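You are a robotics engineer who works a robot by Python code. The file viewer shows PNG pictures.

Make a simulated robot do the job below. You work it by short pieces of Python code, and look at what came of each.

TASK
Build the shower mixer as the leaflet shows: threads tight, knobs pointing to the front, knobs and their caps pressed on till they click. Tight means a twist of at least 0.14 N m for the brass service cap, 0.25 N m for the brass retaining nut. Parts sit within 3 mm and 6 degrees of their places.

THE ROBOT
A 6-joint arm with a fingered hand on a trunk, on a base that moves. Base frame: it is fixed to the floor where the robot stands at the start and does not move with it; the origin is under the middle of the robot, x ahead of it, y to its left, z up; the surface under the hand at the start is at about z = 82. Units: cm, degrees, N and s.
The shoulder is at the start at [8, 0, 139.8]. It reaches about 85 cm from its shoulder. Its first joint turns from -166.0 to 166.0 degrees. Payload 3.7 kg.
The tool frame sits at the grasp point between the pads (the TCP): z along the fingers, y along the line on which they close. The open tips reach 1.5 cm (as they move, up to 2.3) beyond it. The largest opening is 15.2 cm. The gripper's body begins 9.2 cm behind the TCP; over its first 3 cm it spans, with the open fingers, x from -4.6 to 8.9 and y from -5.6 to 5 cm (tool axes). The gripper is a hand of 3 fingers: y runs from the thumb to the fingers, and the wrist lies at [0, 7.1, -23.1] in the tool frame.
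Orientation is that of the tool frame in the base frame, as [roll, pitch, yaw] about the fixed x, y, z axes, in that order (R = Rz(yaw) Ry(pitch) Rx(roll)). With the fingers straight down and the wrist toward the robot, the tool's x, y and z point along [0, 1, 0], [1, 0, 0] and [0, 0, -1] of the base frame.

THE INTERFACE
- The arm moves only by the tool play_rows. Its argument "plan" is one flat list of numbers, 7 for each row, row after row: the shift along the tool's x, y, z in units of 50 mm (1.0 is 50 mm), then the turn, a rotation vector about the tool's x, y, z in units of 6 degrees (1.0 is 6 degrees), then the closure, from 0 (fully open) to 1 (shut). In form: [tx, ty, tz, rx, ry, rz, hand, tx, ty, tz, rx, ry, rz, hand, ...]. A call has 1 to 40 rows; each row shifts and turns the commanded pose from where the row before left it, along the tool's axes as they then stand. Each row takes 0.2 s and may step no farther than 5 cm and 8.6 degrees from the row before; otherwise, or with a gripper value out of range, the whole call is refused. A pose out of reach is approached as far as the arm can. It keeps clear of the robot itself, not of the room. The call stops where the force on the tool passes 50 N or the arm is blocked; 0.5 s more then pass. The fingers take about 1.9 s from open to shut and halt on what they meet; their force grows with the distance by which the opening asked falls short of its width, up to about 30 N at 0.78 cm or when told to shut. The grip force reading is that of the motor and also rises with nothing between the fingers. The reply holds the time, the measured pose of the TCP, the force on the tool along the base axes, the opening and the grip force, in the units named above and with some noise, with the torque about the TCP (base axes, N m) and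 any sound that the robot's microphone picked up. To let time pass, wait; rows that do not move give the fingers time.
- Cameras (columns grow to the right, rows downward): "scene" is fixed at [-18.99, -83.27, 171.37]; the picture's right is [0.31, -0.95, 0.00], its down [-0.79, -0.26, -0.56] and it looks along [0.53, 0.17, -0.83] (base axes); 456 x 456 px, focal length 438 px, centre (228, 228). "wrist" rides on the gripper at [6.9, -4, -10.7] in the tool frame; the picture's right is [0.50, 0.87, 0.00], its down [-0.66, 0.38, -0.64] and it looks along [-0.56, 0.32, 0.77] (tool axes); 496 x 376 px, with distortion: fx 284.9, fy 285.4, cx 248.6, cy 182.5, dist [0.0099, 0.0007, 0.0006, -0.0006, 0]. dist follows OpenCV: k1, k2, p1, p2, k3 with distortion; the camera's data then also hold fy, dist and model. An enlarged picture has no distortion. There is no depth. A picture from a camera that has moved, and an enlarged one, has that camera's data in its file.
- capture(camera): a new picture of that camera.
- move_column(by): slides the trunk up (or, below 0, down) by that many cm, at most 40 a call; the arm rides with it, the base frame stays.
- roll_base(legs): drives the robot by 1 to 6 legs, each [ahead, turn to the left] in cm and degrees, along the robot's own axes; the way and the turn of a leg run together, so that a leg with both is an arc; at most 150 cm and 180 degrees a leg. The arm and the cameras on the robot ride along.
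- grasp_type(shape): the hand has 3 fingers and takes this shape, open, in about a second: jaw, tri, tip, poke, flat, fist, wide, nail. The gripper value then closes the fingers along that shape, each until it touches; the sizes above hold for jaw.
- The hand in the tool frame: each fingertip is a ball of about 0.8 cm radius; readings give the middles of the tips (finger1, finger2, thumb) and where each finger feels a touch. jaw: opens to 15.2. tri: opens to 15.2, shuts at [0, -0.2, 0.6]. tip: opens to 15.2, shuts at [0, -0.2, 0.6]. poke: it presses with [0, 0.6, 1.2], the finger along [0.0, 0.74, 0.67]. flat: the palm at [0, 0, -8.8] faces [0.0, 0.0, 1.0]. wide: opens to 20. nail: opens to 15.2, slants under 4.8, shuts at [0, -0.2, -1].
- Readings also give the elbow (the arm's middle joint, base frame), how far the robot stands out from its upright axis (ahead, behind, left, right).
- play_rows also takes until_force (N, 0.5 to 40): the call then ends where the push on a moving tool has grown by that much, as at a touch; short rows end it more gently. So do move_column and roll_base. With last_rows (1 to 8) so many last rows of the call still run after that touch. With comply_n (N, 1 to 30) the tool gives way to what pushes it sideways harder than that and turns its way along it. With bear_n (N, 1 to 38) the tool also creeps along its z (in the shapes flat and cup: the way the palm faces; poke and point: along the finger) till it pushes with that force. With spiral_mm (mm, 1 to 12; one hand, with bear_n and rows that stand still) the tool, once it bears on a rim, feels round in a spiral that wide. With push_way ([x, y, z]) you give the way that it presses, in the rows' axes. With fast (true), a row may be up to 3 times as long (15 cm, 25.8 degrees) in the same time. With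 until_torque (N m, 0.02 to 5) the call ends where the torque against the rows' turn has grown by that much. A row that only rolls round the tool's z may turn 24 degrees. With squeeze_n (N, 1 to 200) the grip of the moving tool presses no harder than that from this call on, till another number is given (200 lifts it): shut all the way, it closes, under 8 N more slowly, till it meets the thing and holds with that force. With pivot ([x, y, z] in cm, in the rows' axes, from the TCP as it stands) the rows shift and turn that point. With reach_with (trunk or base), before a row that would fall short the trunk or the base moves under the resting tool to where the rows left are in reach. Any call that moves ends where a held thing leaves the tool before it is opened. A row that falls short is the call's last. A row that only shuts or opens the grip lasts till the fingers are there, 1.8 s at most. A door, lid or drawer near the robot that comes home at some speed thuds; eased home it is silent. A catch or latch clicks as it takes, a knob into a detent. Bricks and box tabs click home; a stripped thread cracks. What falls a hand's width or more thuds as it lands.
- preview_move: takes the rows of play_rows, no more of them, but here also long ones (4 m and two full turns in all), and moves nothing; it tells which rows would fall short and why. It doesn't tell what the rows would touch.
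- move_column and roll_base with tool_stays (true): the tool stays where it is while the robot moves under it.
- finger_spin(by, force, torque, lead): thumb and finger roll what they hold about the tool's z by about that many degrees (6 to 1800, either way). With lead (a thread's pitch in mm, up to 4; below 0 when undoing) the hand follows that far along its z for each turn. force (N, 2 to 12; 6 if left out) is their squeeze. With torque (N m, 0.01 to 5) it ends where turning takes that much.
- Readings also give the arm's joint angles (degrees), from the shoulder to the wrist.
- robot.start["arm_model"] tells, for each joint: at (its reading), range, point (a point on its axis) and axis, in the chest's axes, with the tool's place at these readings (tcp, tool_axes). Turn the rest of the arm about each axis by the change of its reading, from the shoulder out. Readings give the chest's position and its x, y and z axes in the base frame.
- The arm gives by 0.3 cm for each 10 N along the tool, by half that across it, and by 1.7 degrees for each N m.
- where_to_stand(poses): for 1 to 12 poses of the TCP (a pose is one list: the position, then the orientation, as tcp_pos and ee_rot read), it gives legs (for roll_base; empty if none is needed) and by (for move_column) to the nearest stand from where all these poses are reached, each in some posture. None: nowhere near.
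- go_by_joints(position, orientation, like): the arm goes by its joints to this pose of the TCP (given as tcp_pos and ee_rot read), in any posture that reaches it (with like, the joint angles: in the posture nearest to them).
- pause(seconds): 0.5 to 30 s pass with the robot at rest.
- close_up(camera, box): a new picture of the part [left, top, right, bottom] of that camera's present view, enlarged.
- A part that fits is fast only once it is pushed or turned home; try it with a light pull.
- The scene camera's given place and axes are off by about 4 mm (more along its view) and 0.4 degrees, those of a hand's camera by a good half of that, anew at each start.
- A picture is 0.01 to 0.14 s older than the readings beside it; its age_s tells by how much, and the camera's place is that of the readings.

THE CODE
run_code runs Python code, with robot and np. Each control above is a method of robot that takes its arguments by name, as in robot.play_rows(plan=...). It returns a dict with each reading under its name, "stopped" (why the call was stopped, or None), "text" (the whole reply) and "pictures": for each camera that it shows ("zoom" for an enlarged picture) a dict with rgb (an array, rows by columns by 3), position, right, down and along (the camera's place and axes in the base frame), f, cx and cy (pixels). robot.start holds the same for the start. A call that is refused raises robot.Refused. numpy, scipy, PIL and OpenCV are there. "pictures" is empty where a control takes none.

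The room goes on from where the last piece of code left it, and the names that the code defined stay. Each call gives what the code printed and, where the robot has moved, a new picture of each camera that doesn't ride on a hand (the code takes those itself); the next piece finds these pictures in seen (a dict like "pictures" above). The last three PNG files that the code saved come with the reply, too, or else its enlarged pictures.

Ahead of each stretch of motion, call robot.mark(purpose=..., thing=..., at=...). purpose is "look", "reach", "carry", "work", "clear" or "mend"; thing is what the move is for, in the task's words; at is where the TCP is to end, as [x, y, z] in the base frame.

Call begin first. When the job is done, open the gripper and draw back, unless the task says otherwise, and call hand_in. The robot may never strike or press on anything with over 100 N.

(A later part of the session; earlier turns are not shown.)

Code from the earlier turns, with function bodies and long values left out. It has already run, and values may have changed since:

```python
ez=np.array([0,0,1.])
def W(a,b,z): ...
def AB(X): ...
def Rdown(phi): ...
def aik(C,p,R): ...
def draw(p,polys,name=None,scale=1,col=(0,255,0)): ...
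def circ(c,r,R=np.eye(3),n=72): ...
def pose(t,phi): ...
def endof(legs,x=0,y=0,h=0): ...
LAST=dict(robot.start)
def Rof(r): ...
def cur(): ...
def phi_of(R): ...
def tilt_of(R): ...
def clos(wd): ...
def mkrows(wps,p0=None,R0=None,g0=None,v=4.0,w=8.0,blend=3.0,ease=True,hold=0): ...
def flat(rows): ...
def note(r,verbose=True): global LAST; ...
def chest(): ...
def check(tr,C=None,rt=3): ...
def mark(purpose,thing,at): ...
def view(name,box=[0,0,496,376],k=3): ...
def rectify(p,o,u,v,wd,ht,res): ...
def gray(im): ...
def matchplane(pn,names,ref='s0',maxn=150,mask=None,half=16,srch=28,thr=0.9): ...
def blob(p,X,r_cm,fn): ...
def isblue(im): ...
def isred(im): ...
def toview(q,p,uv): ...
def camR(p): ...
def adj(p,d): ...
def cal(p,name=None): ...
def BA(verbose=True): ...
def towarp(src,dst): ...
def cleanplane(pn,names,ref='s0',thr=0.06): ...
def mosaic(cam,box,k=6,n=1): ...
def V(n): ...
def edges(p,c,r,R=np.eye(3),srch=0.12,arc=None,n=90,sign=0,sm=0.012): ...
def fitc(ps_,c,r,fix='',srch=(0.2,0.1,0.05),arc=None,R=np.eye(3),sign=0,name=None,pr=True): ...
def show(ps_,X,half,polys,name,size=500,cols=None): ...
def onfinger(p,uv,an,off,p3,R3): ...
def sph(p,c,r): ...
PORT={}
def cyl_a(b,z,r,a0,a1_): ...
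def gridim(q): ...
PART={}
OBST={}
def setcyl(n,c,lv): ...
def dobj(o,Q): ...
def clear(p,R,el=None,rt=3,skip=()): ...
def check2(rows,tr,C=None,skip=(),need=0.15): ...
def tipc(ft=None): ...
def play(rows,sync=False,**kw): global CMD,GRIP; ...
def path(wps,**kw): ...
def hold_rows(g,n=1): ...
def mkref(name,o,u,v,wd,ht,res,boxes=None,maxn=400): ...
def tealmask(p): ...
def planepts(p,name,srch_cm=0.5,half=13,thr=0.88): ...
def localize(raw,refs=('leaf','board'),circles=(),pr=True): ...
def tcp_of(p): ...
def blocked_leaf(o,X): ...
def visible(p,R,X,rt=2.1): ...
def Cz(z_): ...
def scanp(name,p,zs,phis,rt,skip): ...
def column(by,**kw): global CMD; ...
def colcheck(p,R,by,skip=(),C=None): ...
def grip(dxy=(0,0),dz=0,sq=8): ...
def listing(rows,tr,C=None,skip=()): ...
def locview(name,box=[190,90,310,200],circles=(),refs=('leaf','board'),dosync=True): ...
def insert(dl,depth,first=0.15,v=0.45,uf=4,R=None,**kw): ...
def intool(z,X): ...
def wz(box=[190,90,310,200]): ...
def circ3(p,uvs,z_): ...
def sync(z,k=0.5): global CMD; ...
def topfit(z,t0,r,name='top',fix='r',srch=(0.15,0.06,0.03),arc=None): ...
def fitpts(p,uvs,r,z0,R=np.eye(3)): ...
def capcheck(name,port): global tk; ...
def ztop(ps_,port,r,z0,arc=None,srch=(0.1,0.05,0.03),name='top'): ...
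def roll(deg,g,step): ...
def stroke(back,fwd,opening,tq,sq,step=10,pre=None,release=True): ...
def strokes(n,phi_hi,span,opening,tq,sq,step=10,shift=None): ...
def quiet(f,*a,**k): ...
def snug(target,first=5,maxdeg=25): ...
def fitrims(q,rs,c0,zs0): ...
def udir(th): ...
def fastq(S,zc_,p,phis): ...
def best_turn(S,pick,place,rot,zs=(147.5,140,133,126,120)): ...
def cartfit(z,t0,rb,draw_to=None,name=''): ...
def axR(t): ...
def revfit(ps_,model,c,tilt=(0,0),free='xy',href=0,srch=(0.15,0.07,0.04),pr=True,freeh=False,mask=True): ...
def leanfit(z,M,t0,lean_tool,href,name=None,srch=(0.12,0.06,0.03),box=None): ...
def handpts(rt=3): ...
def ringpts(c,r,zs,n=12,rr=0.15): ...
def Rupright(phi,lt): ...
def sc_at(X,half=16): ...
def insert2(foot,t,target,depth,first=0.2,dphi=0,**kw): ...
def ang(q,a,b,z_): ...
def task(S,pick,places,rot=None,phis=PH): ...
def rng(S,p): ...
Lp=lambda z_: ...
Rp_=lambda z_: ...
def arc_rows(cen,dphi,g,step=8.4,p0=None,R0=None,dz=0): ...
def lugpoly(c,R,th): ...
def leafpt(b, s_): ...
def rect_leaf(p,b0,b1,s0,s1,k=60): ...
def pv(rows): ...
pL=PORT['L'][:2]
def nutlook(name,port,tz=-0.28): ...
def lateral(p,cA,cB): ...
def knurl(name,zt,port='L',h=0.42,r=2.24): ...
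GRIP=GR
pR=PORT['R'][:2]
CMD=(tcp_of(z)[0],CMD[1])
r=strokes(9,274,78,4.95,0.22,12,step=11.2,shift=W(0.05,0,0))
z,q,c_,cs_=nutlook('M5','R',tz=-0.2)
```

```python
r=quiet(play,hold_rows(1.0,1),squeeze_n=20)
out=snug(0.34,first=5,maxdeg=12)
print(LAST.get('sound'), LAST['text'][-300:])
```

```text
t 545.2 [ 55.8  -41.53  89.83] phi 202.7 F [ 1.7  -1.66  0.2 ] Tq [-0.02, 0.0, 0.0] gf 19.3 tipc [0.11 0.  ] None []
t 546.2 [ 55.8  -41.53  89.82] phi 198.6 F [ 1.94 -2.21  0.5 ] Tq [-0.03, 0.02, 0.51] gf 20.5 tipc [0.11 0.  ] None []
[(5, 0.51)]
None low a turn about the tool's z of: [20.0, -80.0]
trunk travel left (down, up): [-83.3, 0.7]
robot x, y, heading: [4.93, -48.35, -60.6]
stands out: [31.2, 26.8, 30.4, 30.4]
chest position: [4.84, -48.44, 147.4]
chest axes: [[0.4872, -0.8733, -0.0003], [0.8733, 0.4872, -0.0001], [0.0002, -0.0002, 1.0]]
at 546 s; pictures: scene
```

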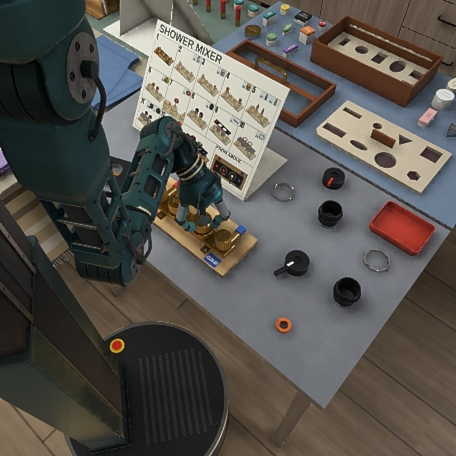

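```python
sync(z,k=0.0); CMD=(CMD[0],cur()[1])
setcyl('nutR',np.r_[pR,87.3],[(2.65,2.25)])
cO=PART['orange']['c']*[1,1,0]+ez*82.25; hov=np.r_[cO[:2],85.6]; print(AB(cO))
g=clos(4.95)
rows,tr=mkrows([(np.r_[pR,95.8],Rdown(204),g),(W(55,-52,95.5),Rdown(198),None),(W(51,-68,89.5),Rdown(186),clos(4.3)),(hov+0.8*ez,Rdown(185),None),(hov,None,None)],CMD[0],CMD[1],g,blend=2.5)
GR=GRIP; GRIP=g; ok=check2(rows,tr,need=0.1); GRIP=GR
if ok:
    mark('clear','brass retaining nut',np.r_[pR,95.8])
    r=play(hold_rows(g))
    mark('reach','orange ring',np.r_[cO[:2],83.7])
    play(rows)
    z=cal(view('o1',[190,60,310,200],k=6))
    draw(z,[circ(cO+1.05*ez,1.6),circ(cO+1.05*ez,0.94),circ(cO,1.6)],'a.png',0.8)
    q=sc_at(cO+0.5*ez,14); draw(q,[circ(cO+1.05*ez,1.6),circ(cO,1.6)],'b.png',1.5)
```

```text
sync by [-0.06 -0.09 -0.03] [-0.01 -0.29  5.04]
[ 50.27 -69.94  82.25]
  rows 12 joint margin (8.8, array([ -66.,   -6.,    0.,  113.,  -42., -106.,  -97.])) clear (0.35, 'f1tip-nutR') elbow z 113 | every row is in reach
t 548.1 tcp(ab) [ 55.68 -41.52  89.6 ] phi 198.0 tilt [ 0.32 -0.  ] F(ab) [-0.62  0.17  0.8 ] Tq [0.02, -0.01, 0.0] w 4.9 gf 0.2 stop: None
    mean force: [0.35, -0.53, 0.34] | fingertips: [[2.77, 1.61, 0.59], [-2.82, 1.62, 0.6], [-0.07, -3.4, 0.56]] | joint angles: [-65.8, -5.8, 0.0, 102.9, -40.4, -102.0, -86.3] | joints allow a turn about the tool's z of: [20.0, -80.0]
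    meas-cmd [-0.05  0.09 -0.21] [ 0.09 -0.11 -0.6 ]
t 551.0 tcp(ab) [ 50.14 -69.55  85.53] phi 184.6 tilt [-0.02  0.3 ] F(ab) [-0.42  0.47  0.3 ] Tq [0.0, 0.02, -0.01] w 4.15 gf 0.0 stop: None
    fingertips: [[2.48, 1.51, 0.58], [-2.48, 1.54, 0.64], [-0.05, -3.08, 0.69]] | joint angles: [1.1, -8.1, 0.0, 96.2, -31.9, -62.4, -124.4] | joints allow a turn about the tool's z of: [90.0, -30.0]
    meas-cmd [-0.13  0.38 -0.07] [ 0.28 -0.1  -0.4 ]
at 551 s; pictures: scene, a.png, b.png
```

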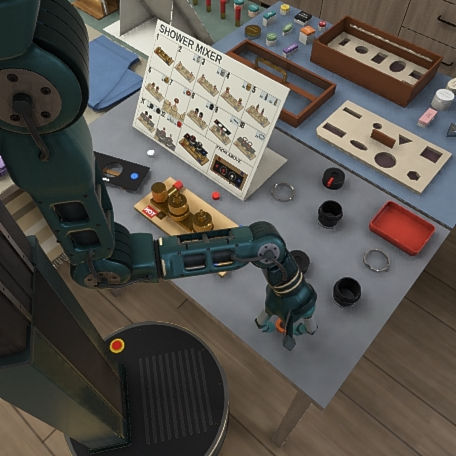

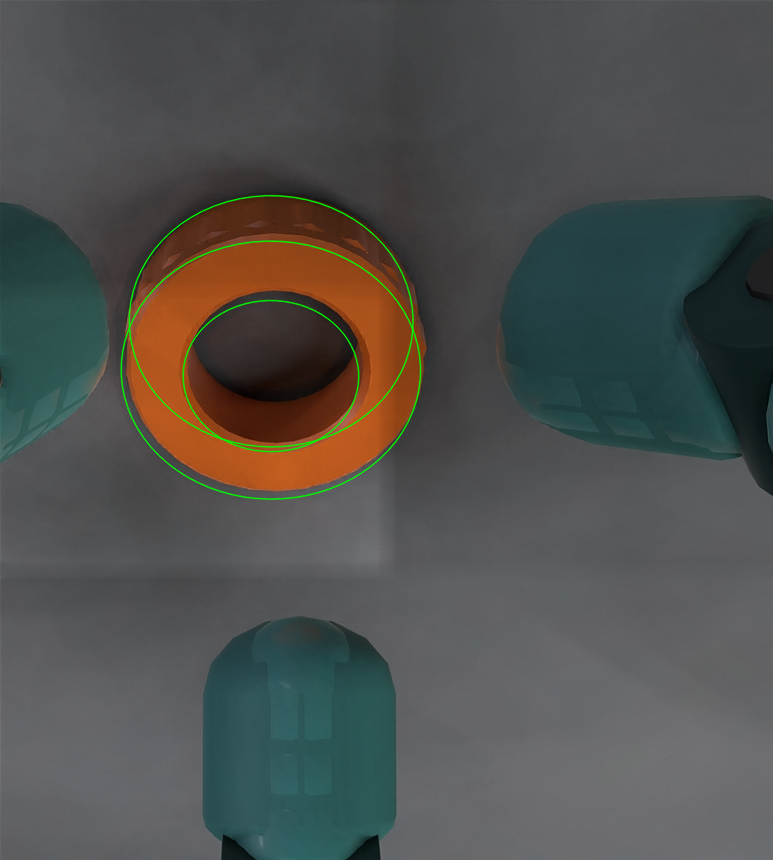

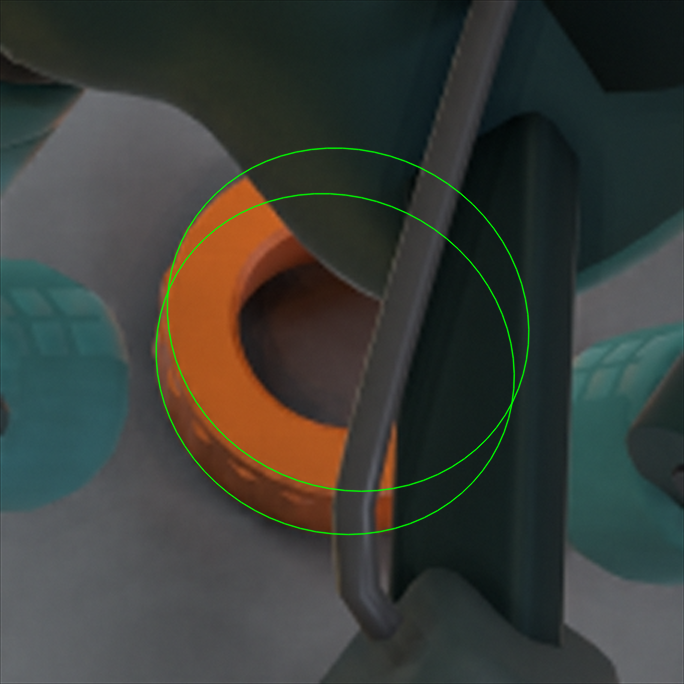

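```python
ct,rO=fitc([z],cO+1.0*ez+W(-0.06,0,0),1.58,fix='z',arc=[(90,270)],name='top',srch=(0.15,0.06,0.03))
ch,rh=fitc([z],ct,0.95,fix='z',arc=[(-80,80)],name='hole',srch=(0.1,0.05,0.03))
cbt,_=fitc([z],np.r_[ct[:2],82.25],0.95,fix='xyr',arc=[(130,230)],name='hole bottom',srch=(0.15,0.06,0.03))
print(intool(z,ct),intool(z,cbt),AB(tcp_of(z)[0]))
draw(z,[circ(ct,rO),circ(ch,rh),circ(cbt,0.95)],'a.png',0.8)
```

```text
top [ 50.187 -69.94   83.25 ] r 1.589 med 0.002 n 45
hole [ 50.174 -69.946  83.25 ] r 0.937 med 0.001 n 40
hole bottom [ 50.187 -69.94   82.374] r 0.950 med 0.001 n 25
[-0.2  -0.18  2.33] [-0.2  -0.19  3.21] [ 49.97 -69.78  85.58]
at 551 s; pictures: a.png
```

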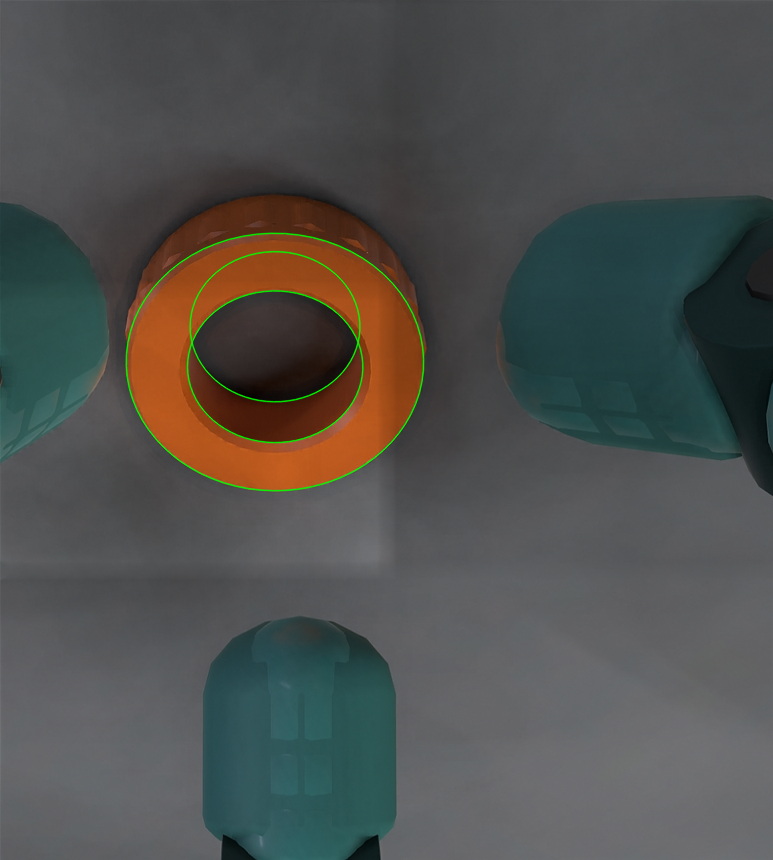

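```python
dl=CMD[1]@np.r_[0.6*np.array([-0.17,-0.18]),0]
r1,t1=path([(CMD[0]+dl-0.7*ez,None,None),(CMD[0]+dl-1.5*ez,None,None)],v=0.8,blend=0.3,ease=False)
r2,t2=mkrows([(CMD[0]+dl-2.15*ez,None,None)],*t1[-1],v=0.17,ease=False)
r=play(np.vstack([r1,r2]),until_force=2)
z=wz([190,80,310,220]); c_,t_=topfit(z,[0,0,0.4],1.59,fix='r',arc=[(90,270),(-40,40)],srch=(0.25,0.08,0.04))
draw(z,[circ(c_,1.59),circ(c_,0.94)],'a.png',1.3)
```

```text
t 553.0 tcp(ab) [ 50.25 -69.95  83.53] phi 184.6 tilt [-0.02  0.2 ] F(ab) [-1.07  0.95  0.  ] Tq [0.01, 0.01, 0.0] w 4.16 gf 0.1 stop: stopped in row 6: the force on the tool changed by as much as was asked; the commanded pose now lies on the row's line, as far along as the tool got
    fingertips: [[2.63, 1.51, 0.58], [-2.48, 1.54, 0.64], [-0.05, -3.08, 0.69]] | joint angles: [1.4, -7.2, 0.0, 91.0, -33.1, -58.6, -122.1] | joints allow a turn about the tool's z of: [110.0, -30.0] | stopped in row 6: the force on the tool changed by as much as was asked; the commanded pose now lies on the row's line, as far along as the tool got
    meas-cmd [-0.13  0.08  0.08] [ 0.19 -0.06 -0.4 ]
top [ 50.343 -69.907  83.181] r 1.590 med 0.002 n 65
    in tool [-0.19  0.11  0.44]
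at 553 s; pictures: scene, a.png
```

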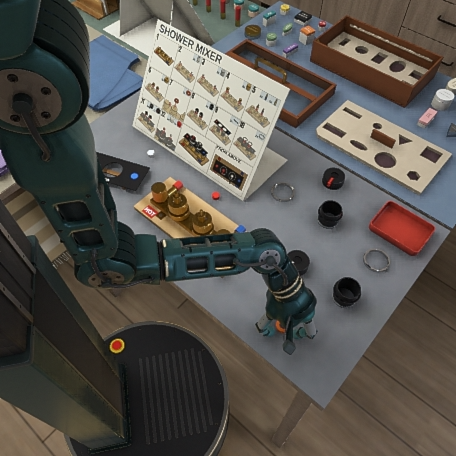

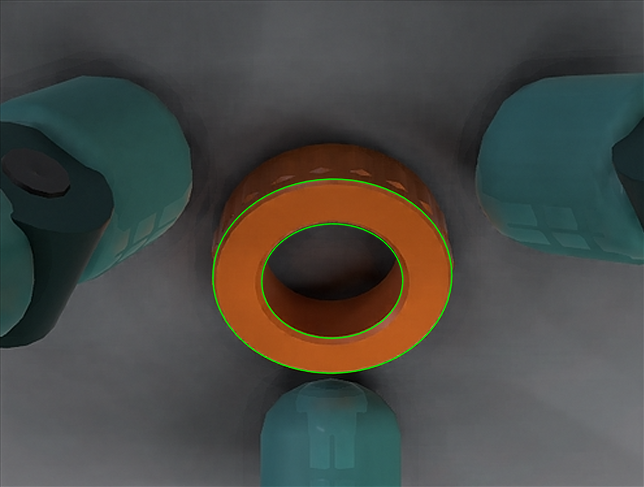

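```python
r=grip(dxy=(-0.13,0.08),dz=0,sq=6); r=play(hold_rows(1.0,1))
z=cal(view('o2',[190,80,310,220],k=6)); c_,tO=topfit(z,[0,0,0.42],1.59,fix='r',arc=[(120,240),(-30,30)],srch=(0.15,0.06,0.03))
ch,th_=topfit(z,tO,0.937,fix='zr',arc=[(-80,80)],srch=(0.08,0.04))
draw(z,[circ(c_,1.59),circ(ch,0.94)],'a.png',0.8)
```

```text
t 553.8 tcp(ab) [ 50.17 -70.03  83.65] phi 184.6 tilt [0.08 0.21] F(ab) [-0.72 -0.1   2.3 ] Tq [-0.02, -0.01, -0.02] w 2.52 gf 2.2 stop: None
    fingertips: [[2.02, 1.05, 0.75], [-2.12, 1.2, 0.67], [-0.01, -2.19, 0.65]] | touch: [[1.46, 0.85, 1.12], [-1.46, 0.78, 0.76], [0.14, -1.79, 0.99]] | joint angles: [1.2, -7.2, 0.0, 91.0, -33.2, -58.8, -121.9] | joints allow a turn about the tool's z of: [110.0, -30.0]
    meas-cmd [-0.21 -0.17  0.12] [-0.03 -0.09 -0.  ]
    tips (array([-0.09,  0.11,  0.69]), np.float64(2.3052287472247244))
t 554.2 tcp(ab) [ 50.33 -69.88  83.51] phi 184.6 tilt [-0.02  0.2 ] F(ab) [-0.91 -0.18 -0.3 ] Tq [-0.02, -0.01, 0.02] w 2.79 gf 5.8 stop: None
    mean force: [0.28, 0.22, 0.81] | fingertips: [[1.84, 1.08, 0.57], [-1.95, 1.12, 0.59], [-0.03, -2.09, 0.57]] | touch: [[1.36, 0.81, 0.63], [-1.48, 0.84, 0.56], [0.11, -1.49, 0.59]] | joint angles: [1.2, -7.2, 0.0, 90.9, -33.2, -58.7, -121.8] | joints allow a turn about the tool's z of: [110.0, -30.0]
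    meas-cmd [-0.05 -0.01 -0.02] [0. 0. 0.]
top [ 50.167 -69.877  83.362] r 1.590 med 0.002 n 38
    in tool [-0.11  0.12  0.38]
top [ 50.14  -69.878  83.362] r 0.937 med 0.001 n 37
    in tool [-0.08  0.12  0.38]
at 554 s; pictures: scene, a.png
```

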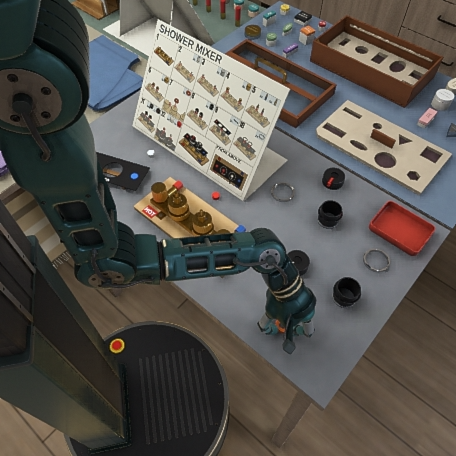

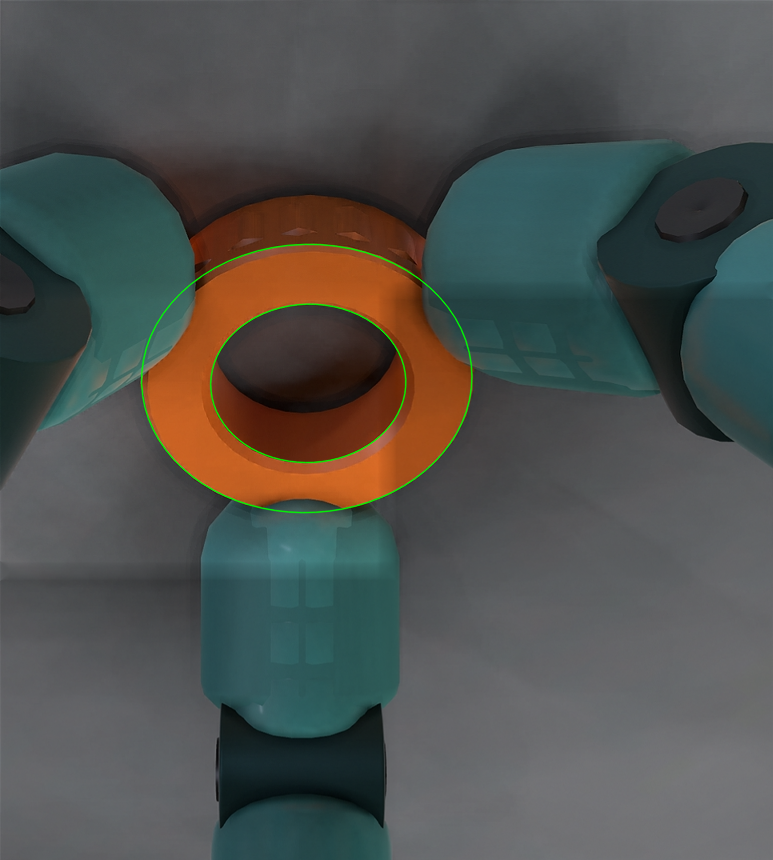

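```python
OBST.pop('orange',None); HELD=2.2; HP=ringpts([-0.1,0.12],1.62,[1.4,0.7])
Rn=Rdown(226); off=Rn@np.array([-0.1,0.12,0])
pe=np.r_[pL-off[:2],95.0]
r0,t0=path([(CMD[0]+1.4*ez,None,None)],v=0.8,ease=False)
wps=[(CMD[0]+3*ez,None,None),(W(53.5,-60,91.5),Rdown(196),None),(W(55.8,-47,96.0),Rdown(214),None),(pe+1.0*ez,Rn,None),(pe,None,None)]
r1,t1=mkrows(wps,*t0[-1],blend=2.0)
rows=np.vstack([r0,r1]); tr=t0+t1
ok=check2(rows,tr,skip=('table',))
def ringlook(name,port,r,rh,tt,arc=[(120,240),(-30,30)],box=[190,80,310,220]):
    pp_=PORT[port][:2]
    z,f=locview(name,box,dosync=False)
    c_,tN=topfit(z,tt,r,fix='r',arc=arc,srch=(0.12,0.05,0.03))
    q=sc_at(np.r_[pp_,92],16)
    cs_,_=fitc([z],np.r_[pp_,93.07],0.4,fix='zr',arc=[(70,290)],name='stem',srch=(0.15,0.05,0.03))
    polys=[circ(c_,r),circ(c_,rh),circ(cs_,0.4),circ(np.r_[pp_,91.67],0.9),circ(np.r_[pp_,89.9],2.2)]
    draw(z,polys,'a.png',0.9); draw(q,polys,'b.png',1.6); print('part-port',AB(c_-PORT[port]),'part-stem',AB(c_-cs_))
    return z,q,c_,cs_
if ok:
    mark('carry','orange ring',np.r_[pL,91.3])
    r=play(rows)
    z,q,c_,cs_=ringlook('O1','L',1.59,0.94,tO)
```

```text
rows 14 joint margin (11.4, array([ -80.,   -3.,    0.,  114.,  -41., -104., -106.])) clear (1.12, 'held-cream') elbow z 113 | every row is in reach
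t 557.4 tcp(ab) [ 55.47 -33.56  94.89] phi 225.9 tilt [0.21 0.07] F(ab) [-0.45  0.02 -0.3 ] Tq [0.01, 0.01, -0.01] w 2.8 gf 6.4 stop: None
    fingertips: [[1.78, 1.18, 0.6], [-2.02, 1.11, 0.59], [-0.03, -2.09, 0.57]] | touch: [[1.29, 0.79, 0.56], [-1.49, 0.82, 0.57], [0.07, -1.51, 0.65]] | joint angles: [-80.2, -3.0, 0.0, 111.6, -41.1, -102.2, -104.3] | joints allow a turn about the tool's z of: [20.0, -60.0]
    meas-cmd [-0.23  0.13 -0.11] [-0.02 -0.22 -0.1 ]
loc d [ 0.003 -0.011  0.068 -0.083 -0.127 -0.076] sd [0.046 0.036 0.026 0.046 0.079 0.058] [(160, 0.004)]
top [ 55.547 -33.46   94.601] r 1.590 med 0.002 n 38
    in tool [-0.15  0.14  0.4 ]
stem [ 55.66  -33.558  93.07 ] r 0.400 med 0.006 n 32
part-port [-0.14  0.08  6.15] part-stem [-0.11  0.1   1.53]
at 557 s; pictures: scene, a.png, b.png
```

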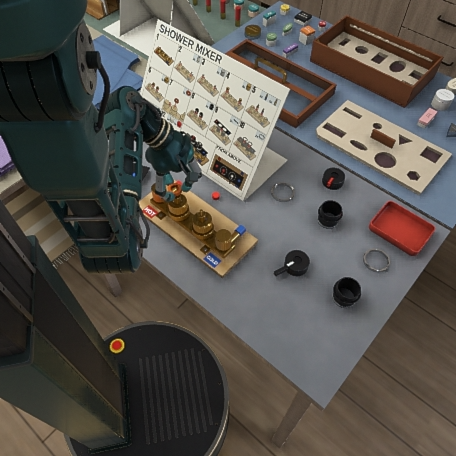

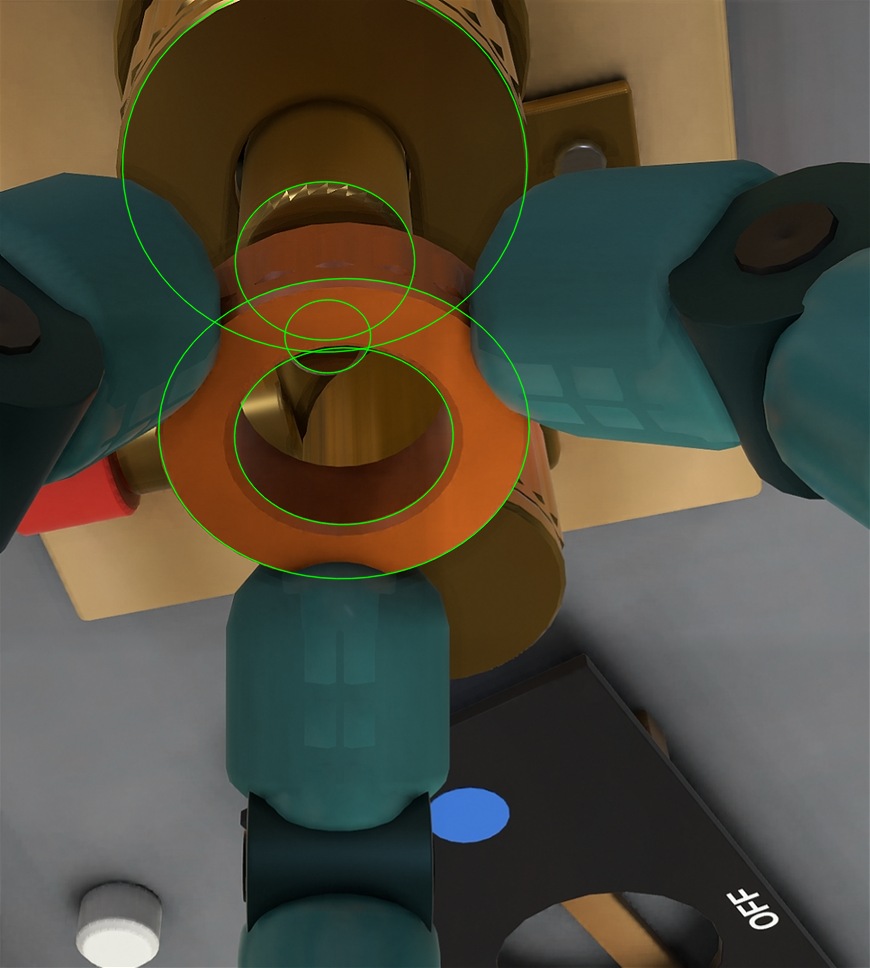

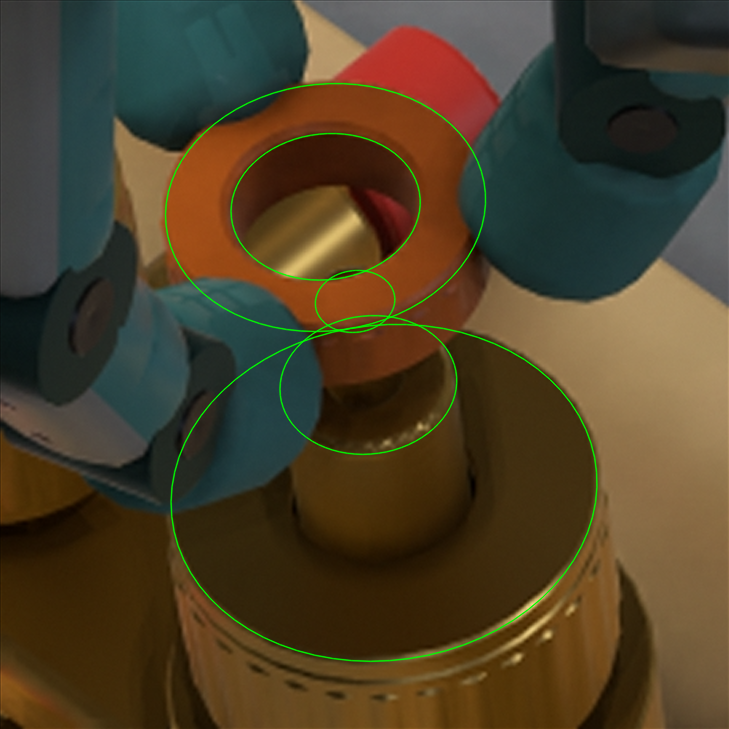

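```python
r=insert(W(0.03,-0.02,0),1.65,first=0.4,v=0.6,uf=2.5)
z,q,c_,cs_=ringlook('O2','L',1.59,0.94,intool(z,c_))
```

```text
shift [ 0.03 -0.02  0.  ] rows 1 3
t 558.7 tcp(ab) [ 55.69 -33.63  93.32] phi 225.8 tilt [0.21 0.07] F(ab) [ 0.01  0.98 -0.9 ] Tq [0.0, 0.01, 0.01] w 2.8 gf 5.5 stop: None
    fingertips: [[1.78, 1.18, 0.6], [-2.02, 1.11, 0.59], [-0.03, -2.09, 0.57]] | touch: [[1.32, 0.8, 0.57], [-1.48, 0.75, 0.6], [0.12, -1.53, 0.59]] | joint angles: [-79.9, -3.6, 0.0, 108.5, -40.5, -99.2, -102.0] | joints allow a turn about the tool's z of: [20.0, -60.0]
    meas-cmd [-0.05  0.08 -0.03] [-0.02 -0.22 -0.2 ]
loc d [ 0.045  0.003 -0.061 -0.087 -0.061 -0.074] sd [0.05  0.031 0.026 0.043 0.087 0.054] [(142, 0.004), (2, 0.017)]
top [ 55.545 -33.592  92.904] r 1.590 med 0.002 n 38
    in tool [-0.15  0.13  0.39]
stem [ 55.677 -33.526  93.07 ] r 0.400 med 0.000 n 51
part-port [-0.14 -0.06  4.45] part-stem [-0.13 -0.07 -0.17]
at 559 s; pictures: scene, a.png, b.png
```

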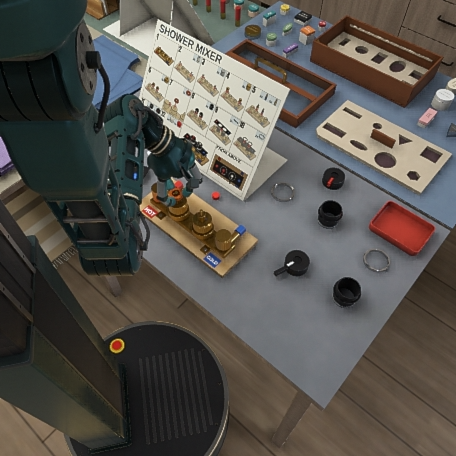

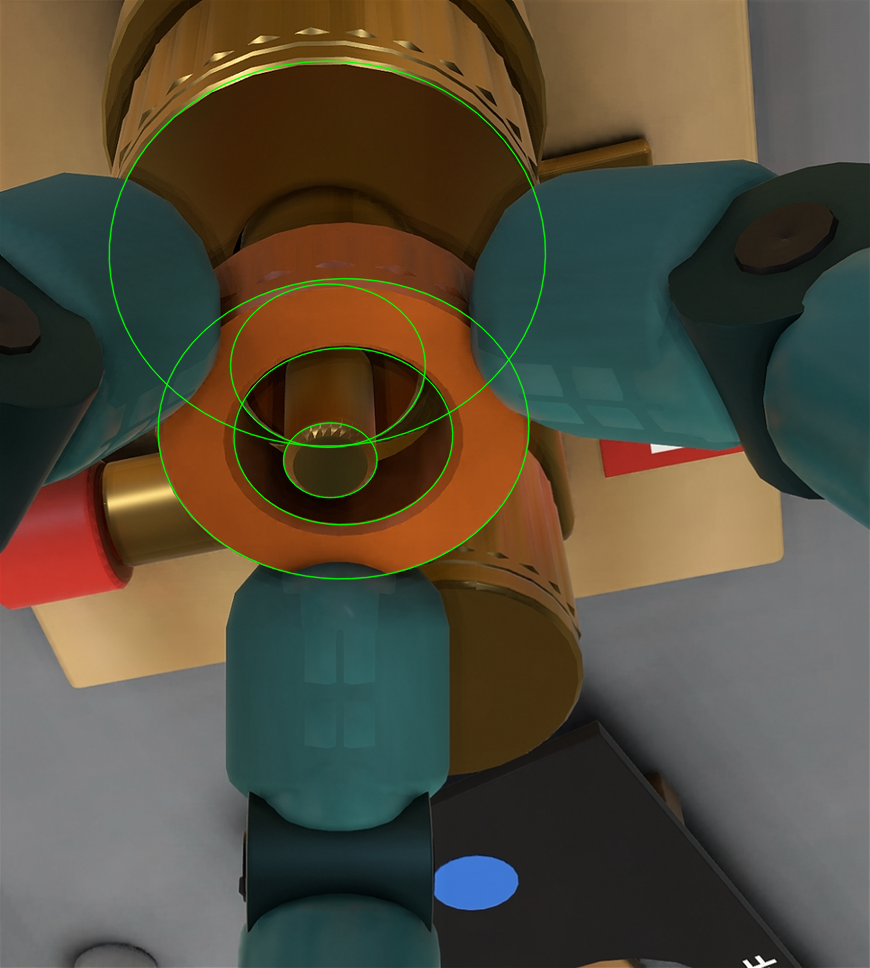

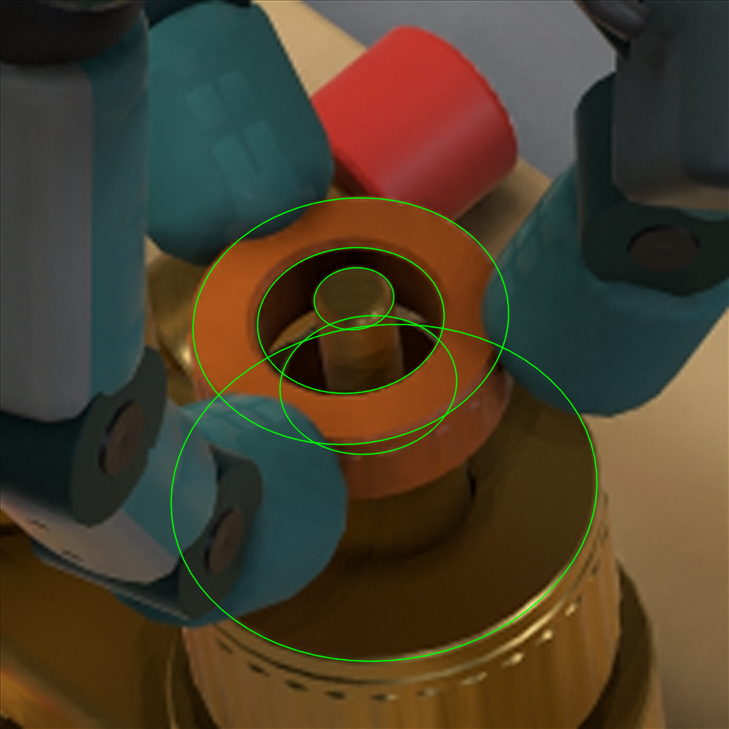

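```python
r=insert(W(0.12,0.06,0),2.15,first=0.08,v=0.35,uf=2.5)
z,q,c_,cs_=ringlook('O3','L',1.59,0.94,intool(z,c_))
```

```text
shift [0.12 0.06 0.  ] rows 1 6
t 559.9 tcp(ab) [ 55.77 -33.57  92.85] phi 225.9 tilt [0.21 0.07] F(ab) [-0.4  -0.83 -1.  ] Tq [0.01, 0.01, -0.02] w 2.84 gf 6.3 stop: stopped in row 4: the force on the tool changed by as much as was asked; the commanded pose now lies on the row's line, as far along as the tool got
    fingertips: [[1.78, 1.18, 0.6], [-2.02, 1.11, 0.59], [-0.03, -2.09, 0.57]] | touch: [[1.36, 0.87, 0.56], [-1.48, 0.8, 0.6], [0.01, -1.47, 0.57]] | joint angles: [-79.7, -3.4, 0.0, 107.5, -40.4, -98.5, -101.5] | joints allow a turn about the tool's z of: [20.0, -60.0] | stopped in row 4: the force on the tool changed by as much as was asked; the commanded pose now lies on the row's line, as far along as the tool got
    meas-cmd [-0.08  0.08  1.65] [-0.02 -0.22 -0.1 ]
loc d [-0.068 -0.036  0.075 -0.157 -0.056 -0.094] sd [0.046 0.025 0.023 0.037 0.083 0.046] [(144, 0.004), (4, 0.01)]
top [ 55.726 -33.47   92.49 ] r 1.590 med 0.004 n 38
    in tool [-0.18  0.17  0.44]
stem [ 55.67  -33.528  93.07 ] r 0.400 med 0.001 n 55
part-port [0.04 0.07 4.04] part-stem [ 0.06  0.06 -0.58]
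at 560 s; pictures: scene, a.png, b.png
```

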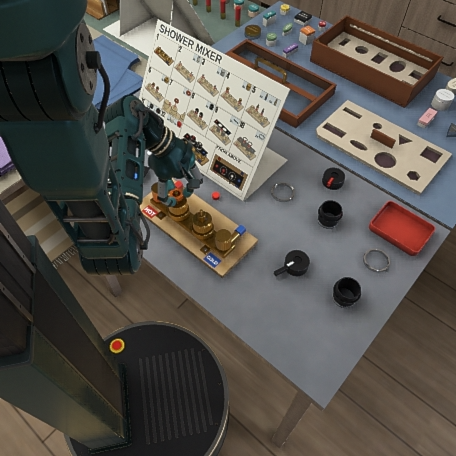

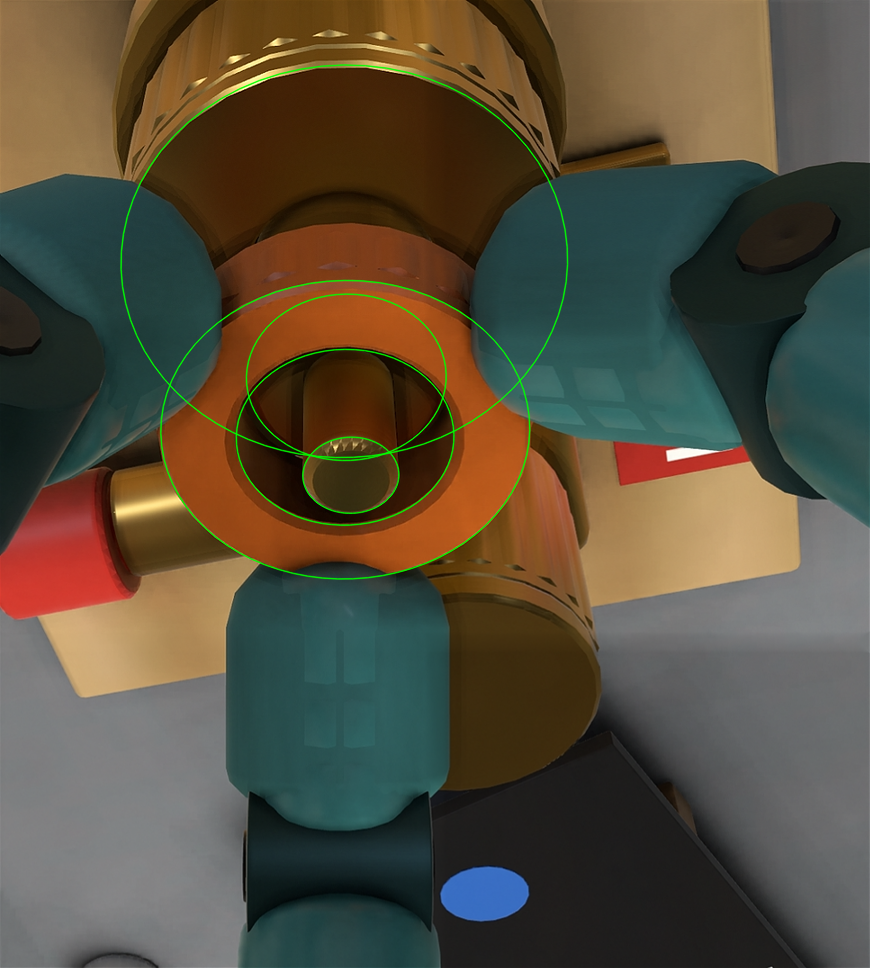

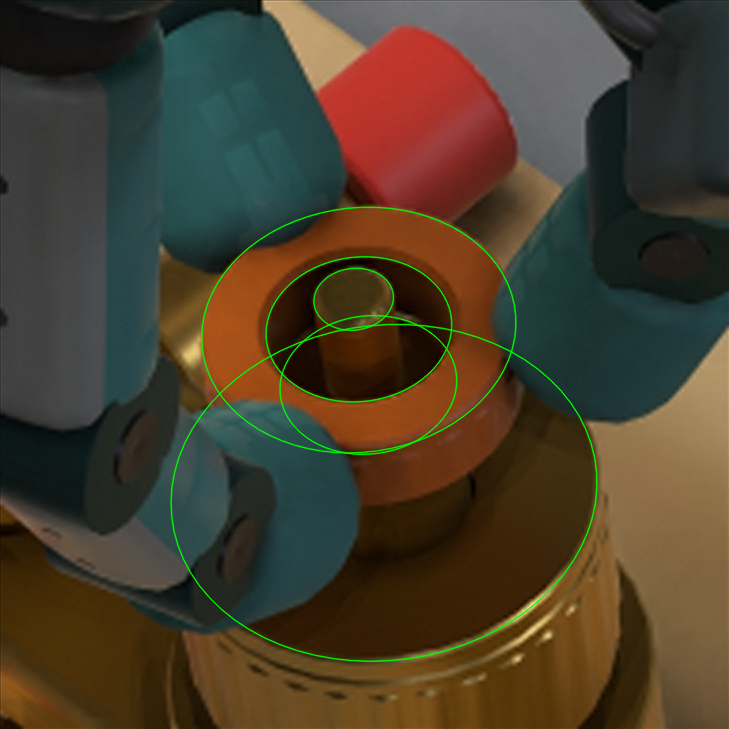

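```python
cq,_=fitc([q],c_+W(0.05,0.03,0),1.59,fix='zr',arc=[(60,100),(140,200),(270,300)],name='ring scene',srch=(0.1,0.05,0.03))
cqh,_=fitc([q],c_+W(0.05,0.03,0),0.94,fix='zr',arc=[(-80,80)],name='hole scene',srch=(0.1,0.05,0.03))
csq,_=fitc([q],cs_,0.4,fix='zr',arc=[(70,290)],name='stem scene',srch=(0.1,0.05,0.03))
cj,_=fitc([z,q],c_+W(0.02,0.0,0),0.94,fix='r',arc=[(-80,80)],name='hole joint',srch=(0.08,0.05,0.03))
n1,d1=lateral(z,c_,cs_); n2,d2=lateral(q,cqh,csq)
print(d1,d2,AB(np.r_[np.linalg.solve(np.array([n1,n2]),[d1,d2]),0]))
draw(q,[circ(cq,1.59),circ(cqh,0.94),circ(csq,0.4)],'b.png',2)
```

```text
ring scene [ 55.749 -33.462  92.49 ] r 1.590 med 0.003 n 24
hole scene [ 55.736 -33.472  92.49 ] r 0.940 med 0.001 n 40
stem scene [ 55.688 -33.504  93.07 ] r 0.400 med 0.001 n 55
hole joint [ 55.714 -33.508  92.534] r 0.940 med 0.003 n 78
-0.04221263442336319 -0.0173180058289603 [0.05 0.04 0.  ]
at 560 s; pictures: b.png
```

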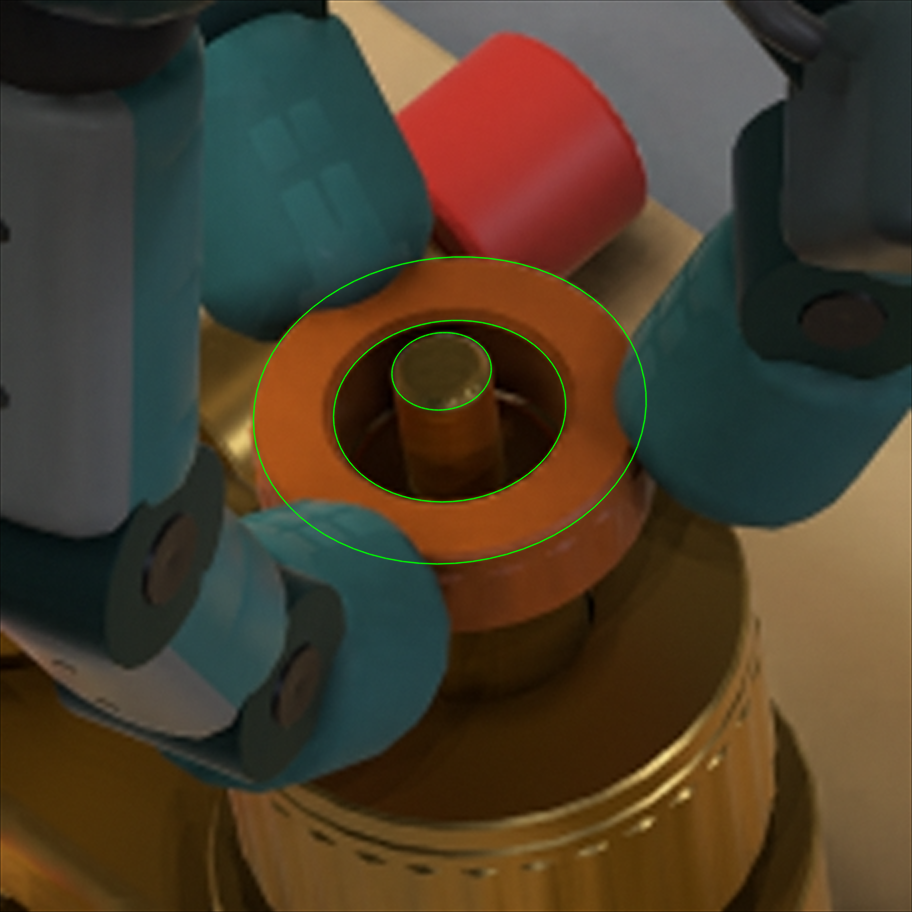

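```python
r=insert(W(-0.05,-0.04,0),1.8,first=0.0,v=0.3,uf=3.5)
z,q,c_,cs_=ringlook('O4','L',1.59,0.94,intool(z,c_))
```

```text
shift [-0.05 -0.04  0.  ] rows 1 6
t 561.8 tcp(ab) [ 55.69 -33.68  91.35] phi 225.8 tilt [0.21 0.07] F(ab) [ 0.02 -0.54  2.5 ] Tq [0.02, 0.04, 0.01] w 2.78 gf 6.0 stop: None
    fingertips: [[1.78, 1.18, 0.6], [-1.86, 1.12, 0.61], [-0.03, -2.09, 0.57]] | touch: [[1.45, 0.99, 0.92], [-1.52, 0.76, 0.71], [0.11, -1.49, 0.65]] | joint angles: [-79.7, -3.8, 0.0, 104.3, -40.1, -95.8, -99.2] | joints allow a turn about the tool's z of: [30.0, -60.0]
    meas-cmd [-0.04 -0.06  0.3 ] [-0.   0.  -0.1]
loc d [-0.063 -0.141 -0.065 -0.183  0.002 -0.017] sd [0.041 0.018 0.024 0.034 0.081 0.034] [(110, 0.004), (22, 0.004)]
top [ 55.668 -33.578  90.899] r 1.590 med 0.003 n 39
    in tool [-0.14  0.13  0.39]
stem [ 55.69  -33.539  93.07 ] r 0.400 med 0.002 n 55
part-port [-0.02 -0.04  2.45] part-stem [-0.02 -0.04 -2.17]
at 562 s; pictures: scene, a.png, b.png
```

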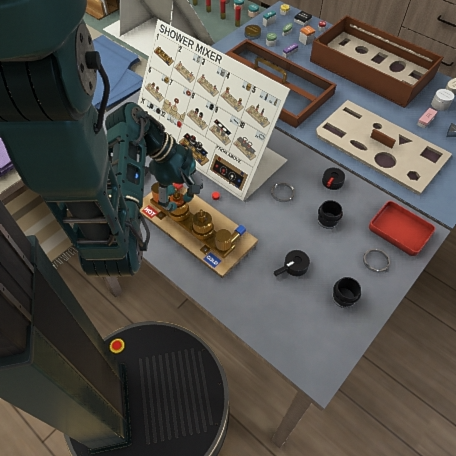

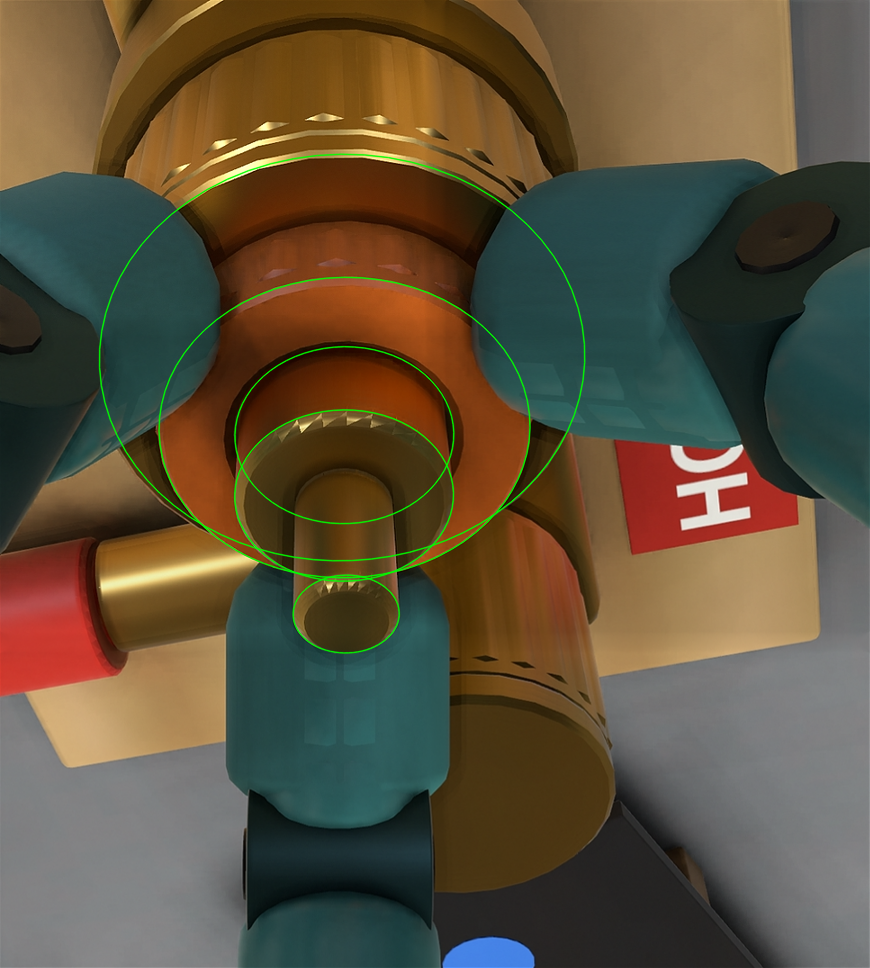

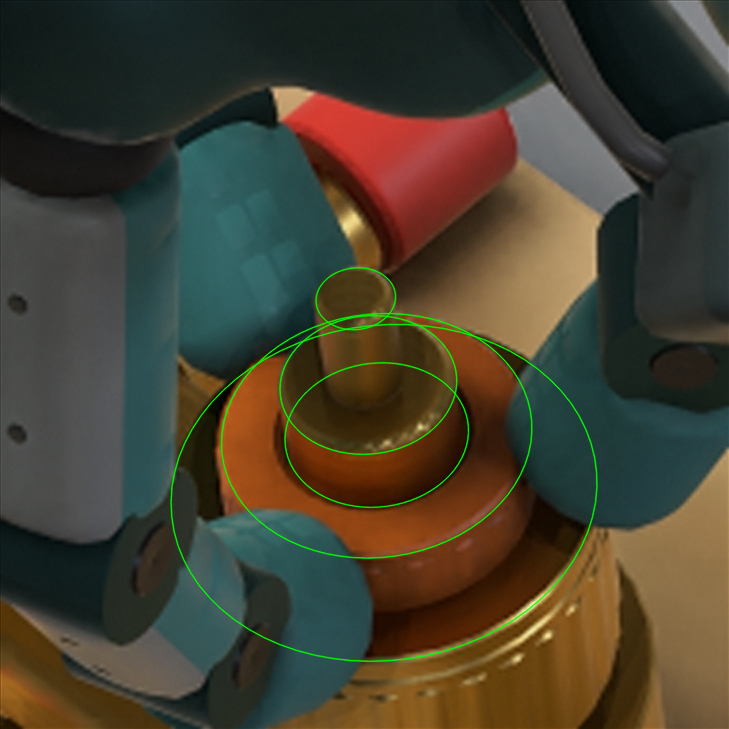

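```python
HELD=None; HP=None
setcyl('orange',np.r_[pL,89.9],[(1.0,1.62)])
for n,zt,rt in (('sl2',87.1,3.9),('sl1',87.1,3.9),('ring1',83.6,4.2),('ring2',83.6,4.2),('knobW',84.3,4.1),('knobR',84.3,4.1)):
    print(n,AB(PART[n]['c']))
    scanp(n,PART[n]['c']*[1,1,0]+ez*zt,[147.4,142,136,130],[170,190,210,230],rt,(n,))
```

```text
sl2 [ 64.65 -76.03  82.33]
sl2 147.4  | 170: m44 q4=60 ez117 3.5 f1tip-table | 190: m49 q4=67 ez116 3.5 f1tip-table | 210: m24 q4=71 ez115 3.5 f1tip-table | 230: m-8 q4=73 ez115 3.5 f1tip-table
sl2 142  | 170: m34 q4=75 ez111 3.5 f1tip-table | 190: m42 q4=81 ez110 3.5 f1tip-table | 210: m19 q4=84 ez110 3.5 f1tip-table | 230: m-8 q4=86 ez110 3.5 f1tip-table
sl2 136  | 170: m24 q4=87 ez105 3.5 f1tip-table | 190: m34 q4=92 ez105 3.5 f1tip-table | 210: m15 q4=96 ez104 3.5 f1tip-table | 230: m-8 q4=97 ez104 3.5 f1tip-table
sl2 130  | 170: m15 q4=96 ez100 3.5 f1tip-table | 190: m23 q4=101 ez99 3.5 f1tip-table | 210: m12 q4=104 ez99 3.5 f1tip-table | 230: m-8 q4=106 ez99 3.5 f1tip-table
sl1 [ 79.91 -61.49  82.33]
sl1 147.4  | 170: far -2.7 | 190: far -0.7 | 210: m32 q4=34 ez122 3.4 thtip-tray | 230: m34 q4=44 ez120 3.5 f1tip-table
sl1 142  | 170: m23 q4=25 ez121 3.5 f1tip-table | 190: m42 q4=46 ez117 3.2 thtip-tray | 210: m51 q4=57 ez115 3.4 thtip-tray | 230: m26 q4=63 ez113 3.5 f1tip-table
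sl1 136  | 170: m22 q4=52 ez113 3.5 f1tip-table | 190: m30 q4=63 ez110 3.2 thtip-tray | 210: m40 q4=71 ez108 3.4 thtip-tray | 230: m21 q4=76 ez107 3.5 f1tip-table
sl1 130  | 170: m12 q4=64 ez107 3.5 f1tip-table | 190: m21 q4=73 ez105 3.2 thtip-tray | 210: m29 q4=81 ez103 3.4 thtip-tray | 230: m18 q4=85 ez102 3.5 f1tip-table
ring1 [ 79.28 -47.81  82.33]
ring1 147.4  | 170: far -4.3 | 190: far -2.4 | 210: far -0.6 | 230: m32 q4=34 ez120 -0.1 f1tip-table
ring1 142  | 170: far -1.0 | 190: m32 q4=34 ez118 -0.3 wrist-leaflet | 210: m47 q4=49 ez115 -0.1 f1tip-table | 230: m49 q4=58 ez113 -0.1 f1tip-table
ring1 136  | 170: m18 q4=45 ez112 -1.5 wrist-leaflet | 190: m25 q4=57 ez110 -0.3 wrist-leaflet | 210: m35 q4=67 ez108 -0.1 f1tip-table | 230: m41 q4=74 ez106 -0.1 f1tip-table
ring1 130  | 170: m6 q4=61 ez106 -1.5 wrist-leaflet | 190: m16 q4=70 ez104 -0.3 wrist-leaflet | 210: m25 q4=78 ez102 -0.1 f1tip-table | 230: m34 q4=85 ez101 -0.1 f1tip-table
ring2 [ 77.69 -76.64  82.33]
ring2 147.4  | 170: far -6.5 | 190: far -4.7 | 210: far -3.4 | 230: far -2.7
ring2 142  | 170: far -3.4 | 190: far -1.5 | 210: far -0.1 | 230: m10 q4=30 ez119 -0.5 thtip-tray
ring2 136  | 170: far -0.3 | 190: m39 q4=41 ez113 -0.8 f2tip-tray | 210: m32 q4=51 ez111 -0.1 f1tip-table | 230: m4 q4=55 ez110 -0.5 thtip-tray
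ring2 130  | 170: m32 q4=46 ez109 -1.5 f2tip-tray | 190: m40 q4=58 ez106 -0.8 f2tip-tray | 210: m26 q4=65 ez105 -0.1 f1tip-table | 230: m2 q4=69 ez104 -0.5 thtip-tray
knobW [ 64.07 -63.22  82.33]
knobW 147.4  | 170: m34 q4=69 ez115 -0.4 f1tip-lever | 190: m46 q4=75 ez114 -1.7 f1tip-lever | 210: m46 q4=80 ez114 -2.1 f1tip-lever | 230: m18 q4=82 ez113 -0.7 f1tip-lever
knobW 142  | 170: m25 q4=83 ez109 -0.4 f1tip-lever | 190: m37 q4=89 ez108 -1.7 f1tip-lever | 210: m39 q4=93 ez108 -2.1 f1tip-lever | 230: m14 q4=95 ez108 -0.7 f1tip-lever
knobW 136  | 170: m15 q4=96 ez103 -0.4 f1tip-lever | 190: m26 q4=101 ez103 -1.7 f1tip-lever | 210: m33 q4=105 ez102 -2.1 f1tip-lever | 230: m10 q4=107 ez102 -0.7 f1tip-lever
knobW 130  | 170: m6 q4=105 ez98 -0.4 f1tip-lever | 190: m16 q4=111 ez97 -1.7 f1tip-lever | 210: m25 q4=115 ez97 -2.1 f1tip-lever | 230: m8 q4=117 ez96 -0.7 f1tip-lever
knobR [ 91.3  -55.41  82.33]
knobR 147.4  | 170: far -13.3 | 190: far -11.2 | 210: far -9.3 | 230: far -7.9
knobR 142  | 170: far -10.5 | 190: far -8.4 | 210: far -6.4 | 230: far -4.9
knobR 136  | 170: far -7.8 | 190: far -5.6 | 210: far -3.5 | 230: far -1.9
knobR 130  | 170: far -5.5 | 190: far -3.2 | 210: far -1.1 | 230: m28 q4=30 ez113 0.7 f1tip-table
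at 562 s; pictures: none, as the robot has not moved
```

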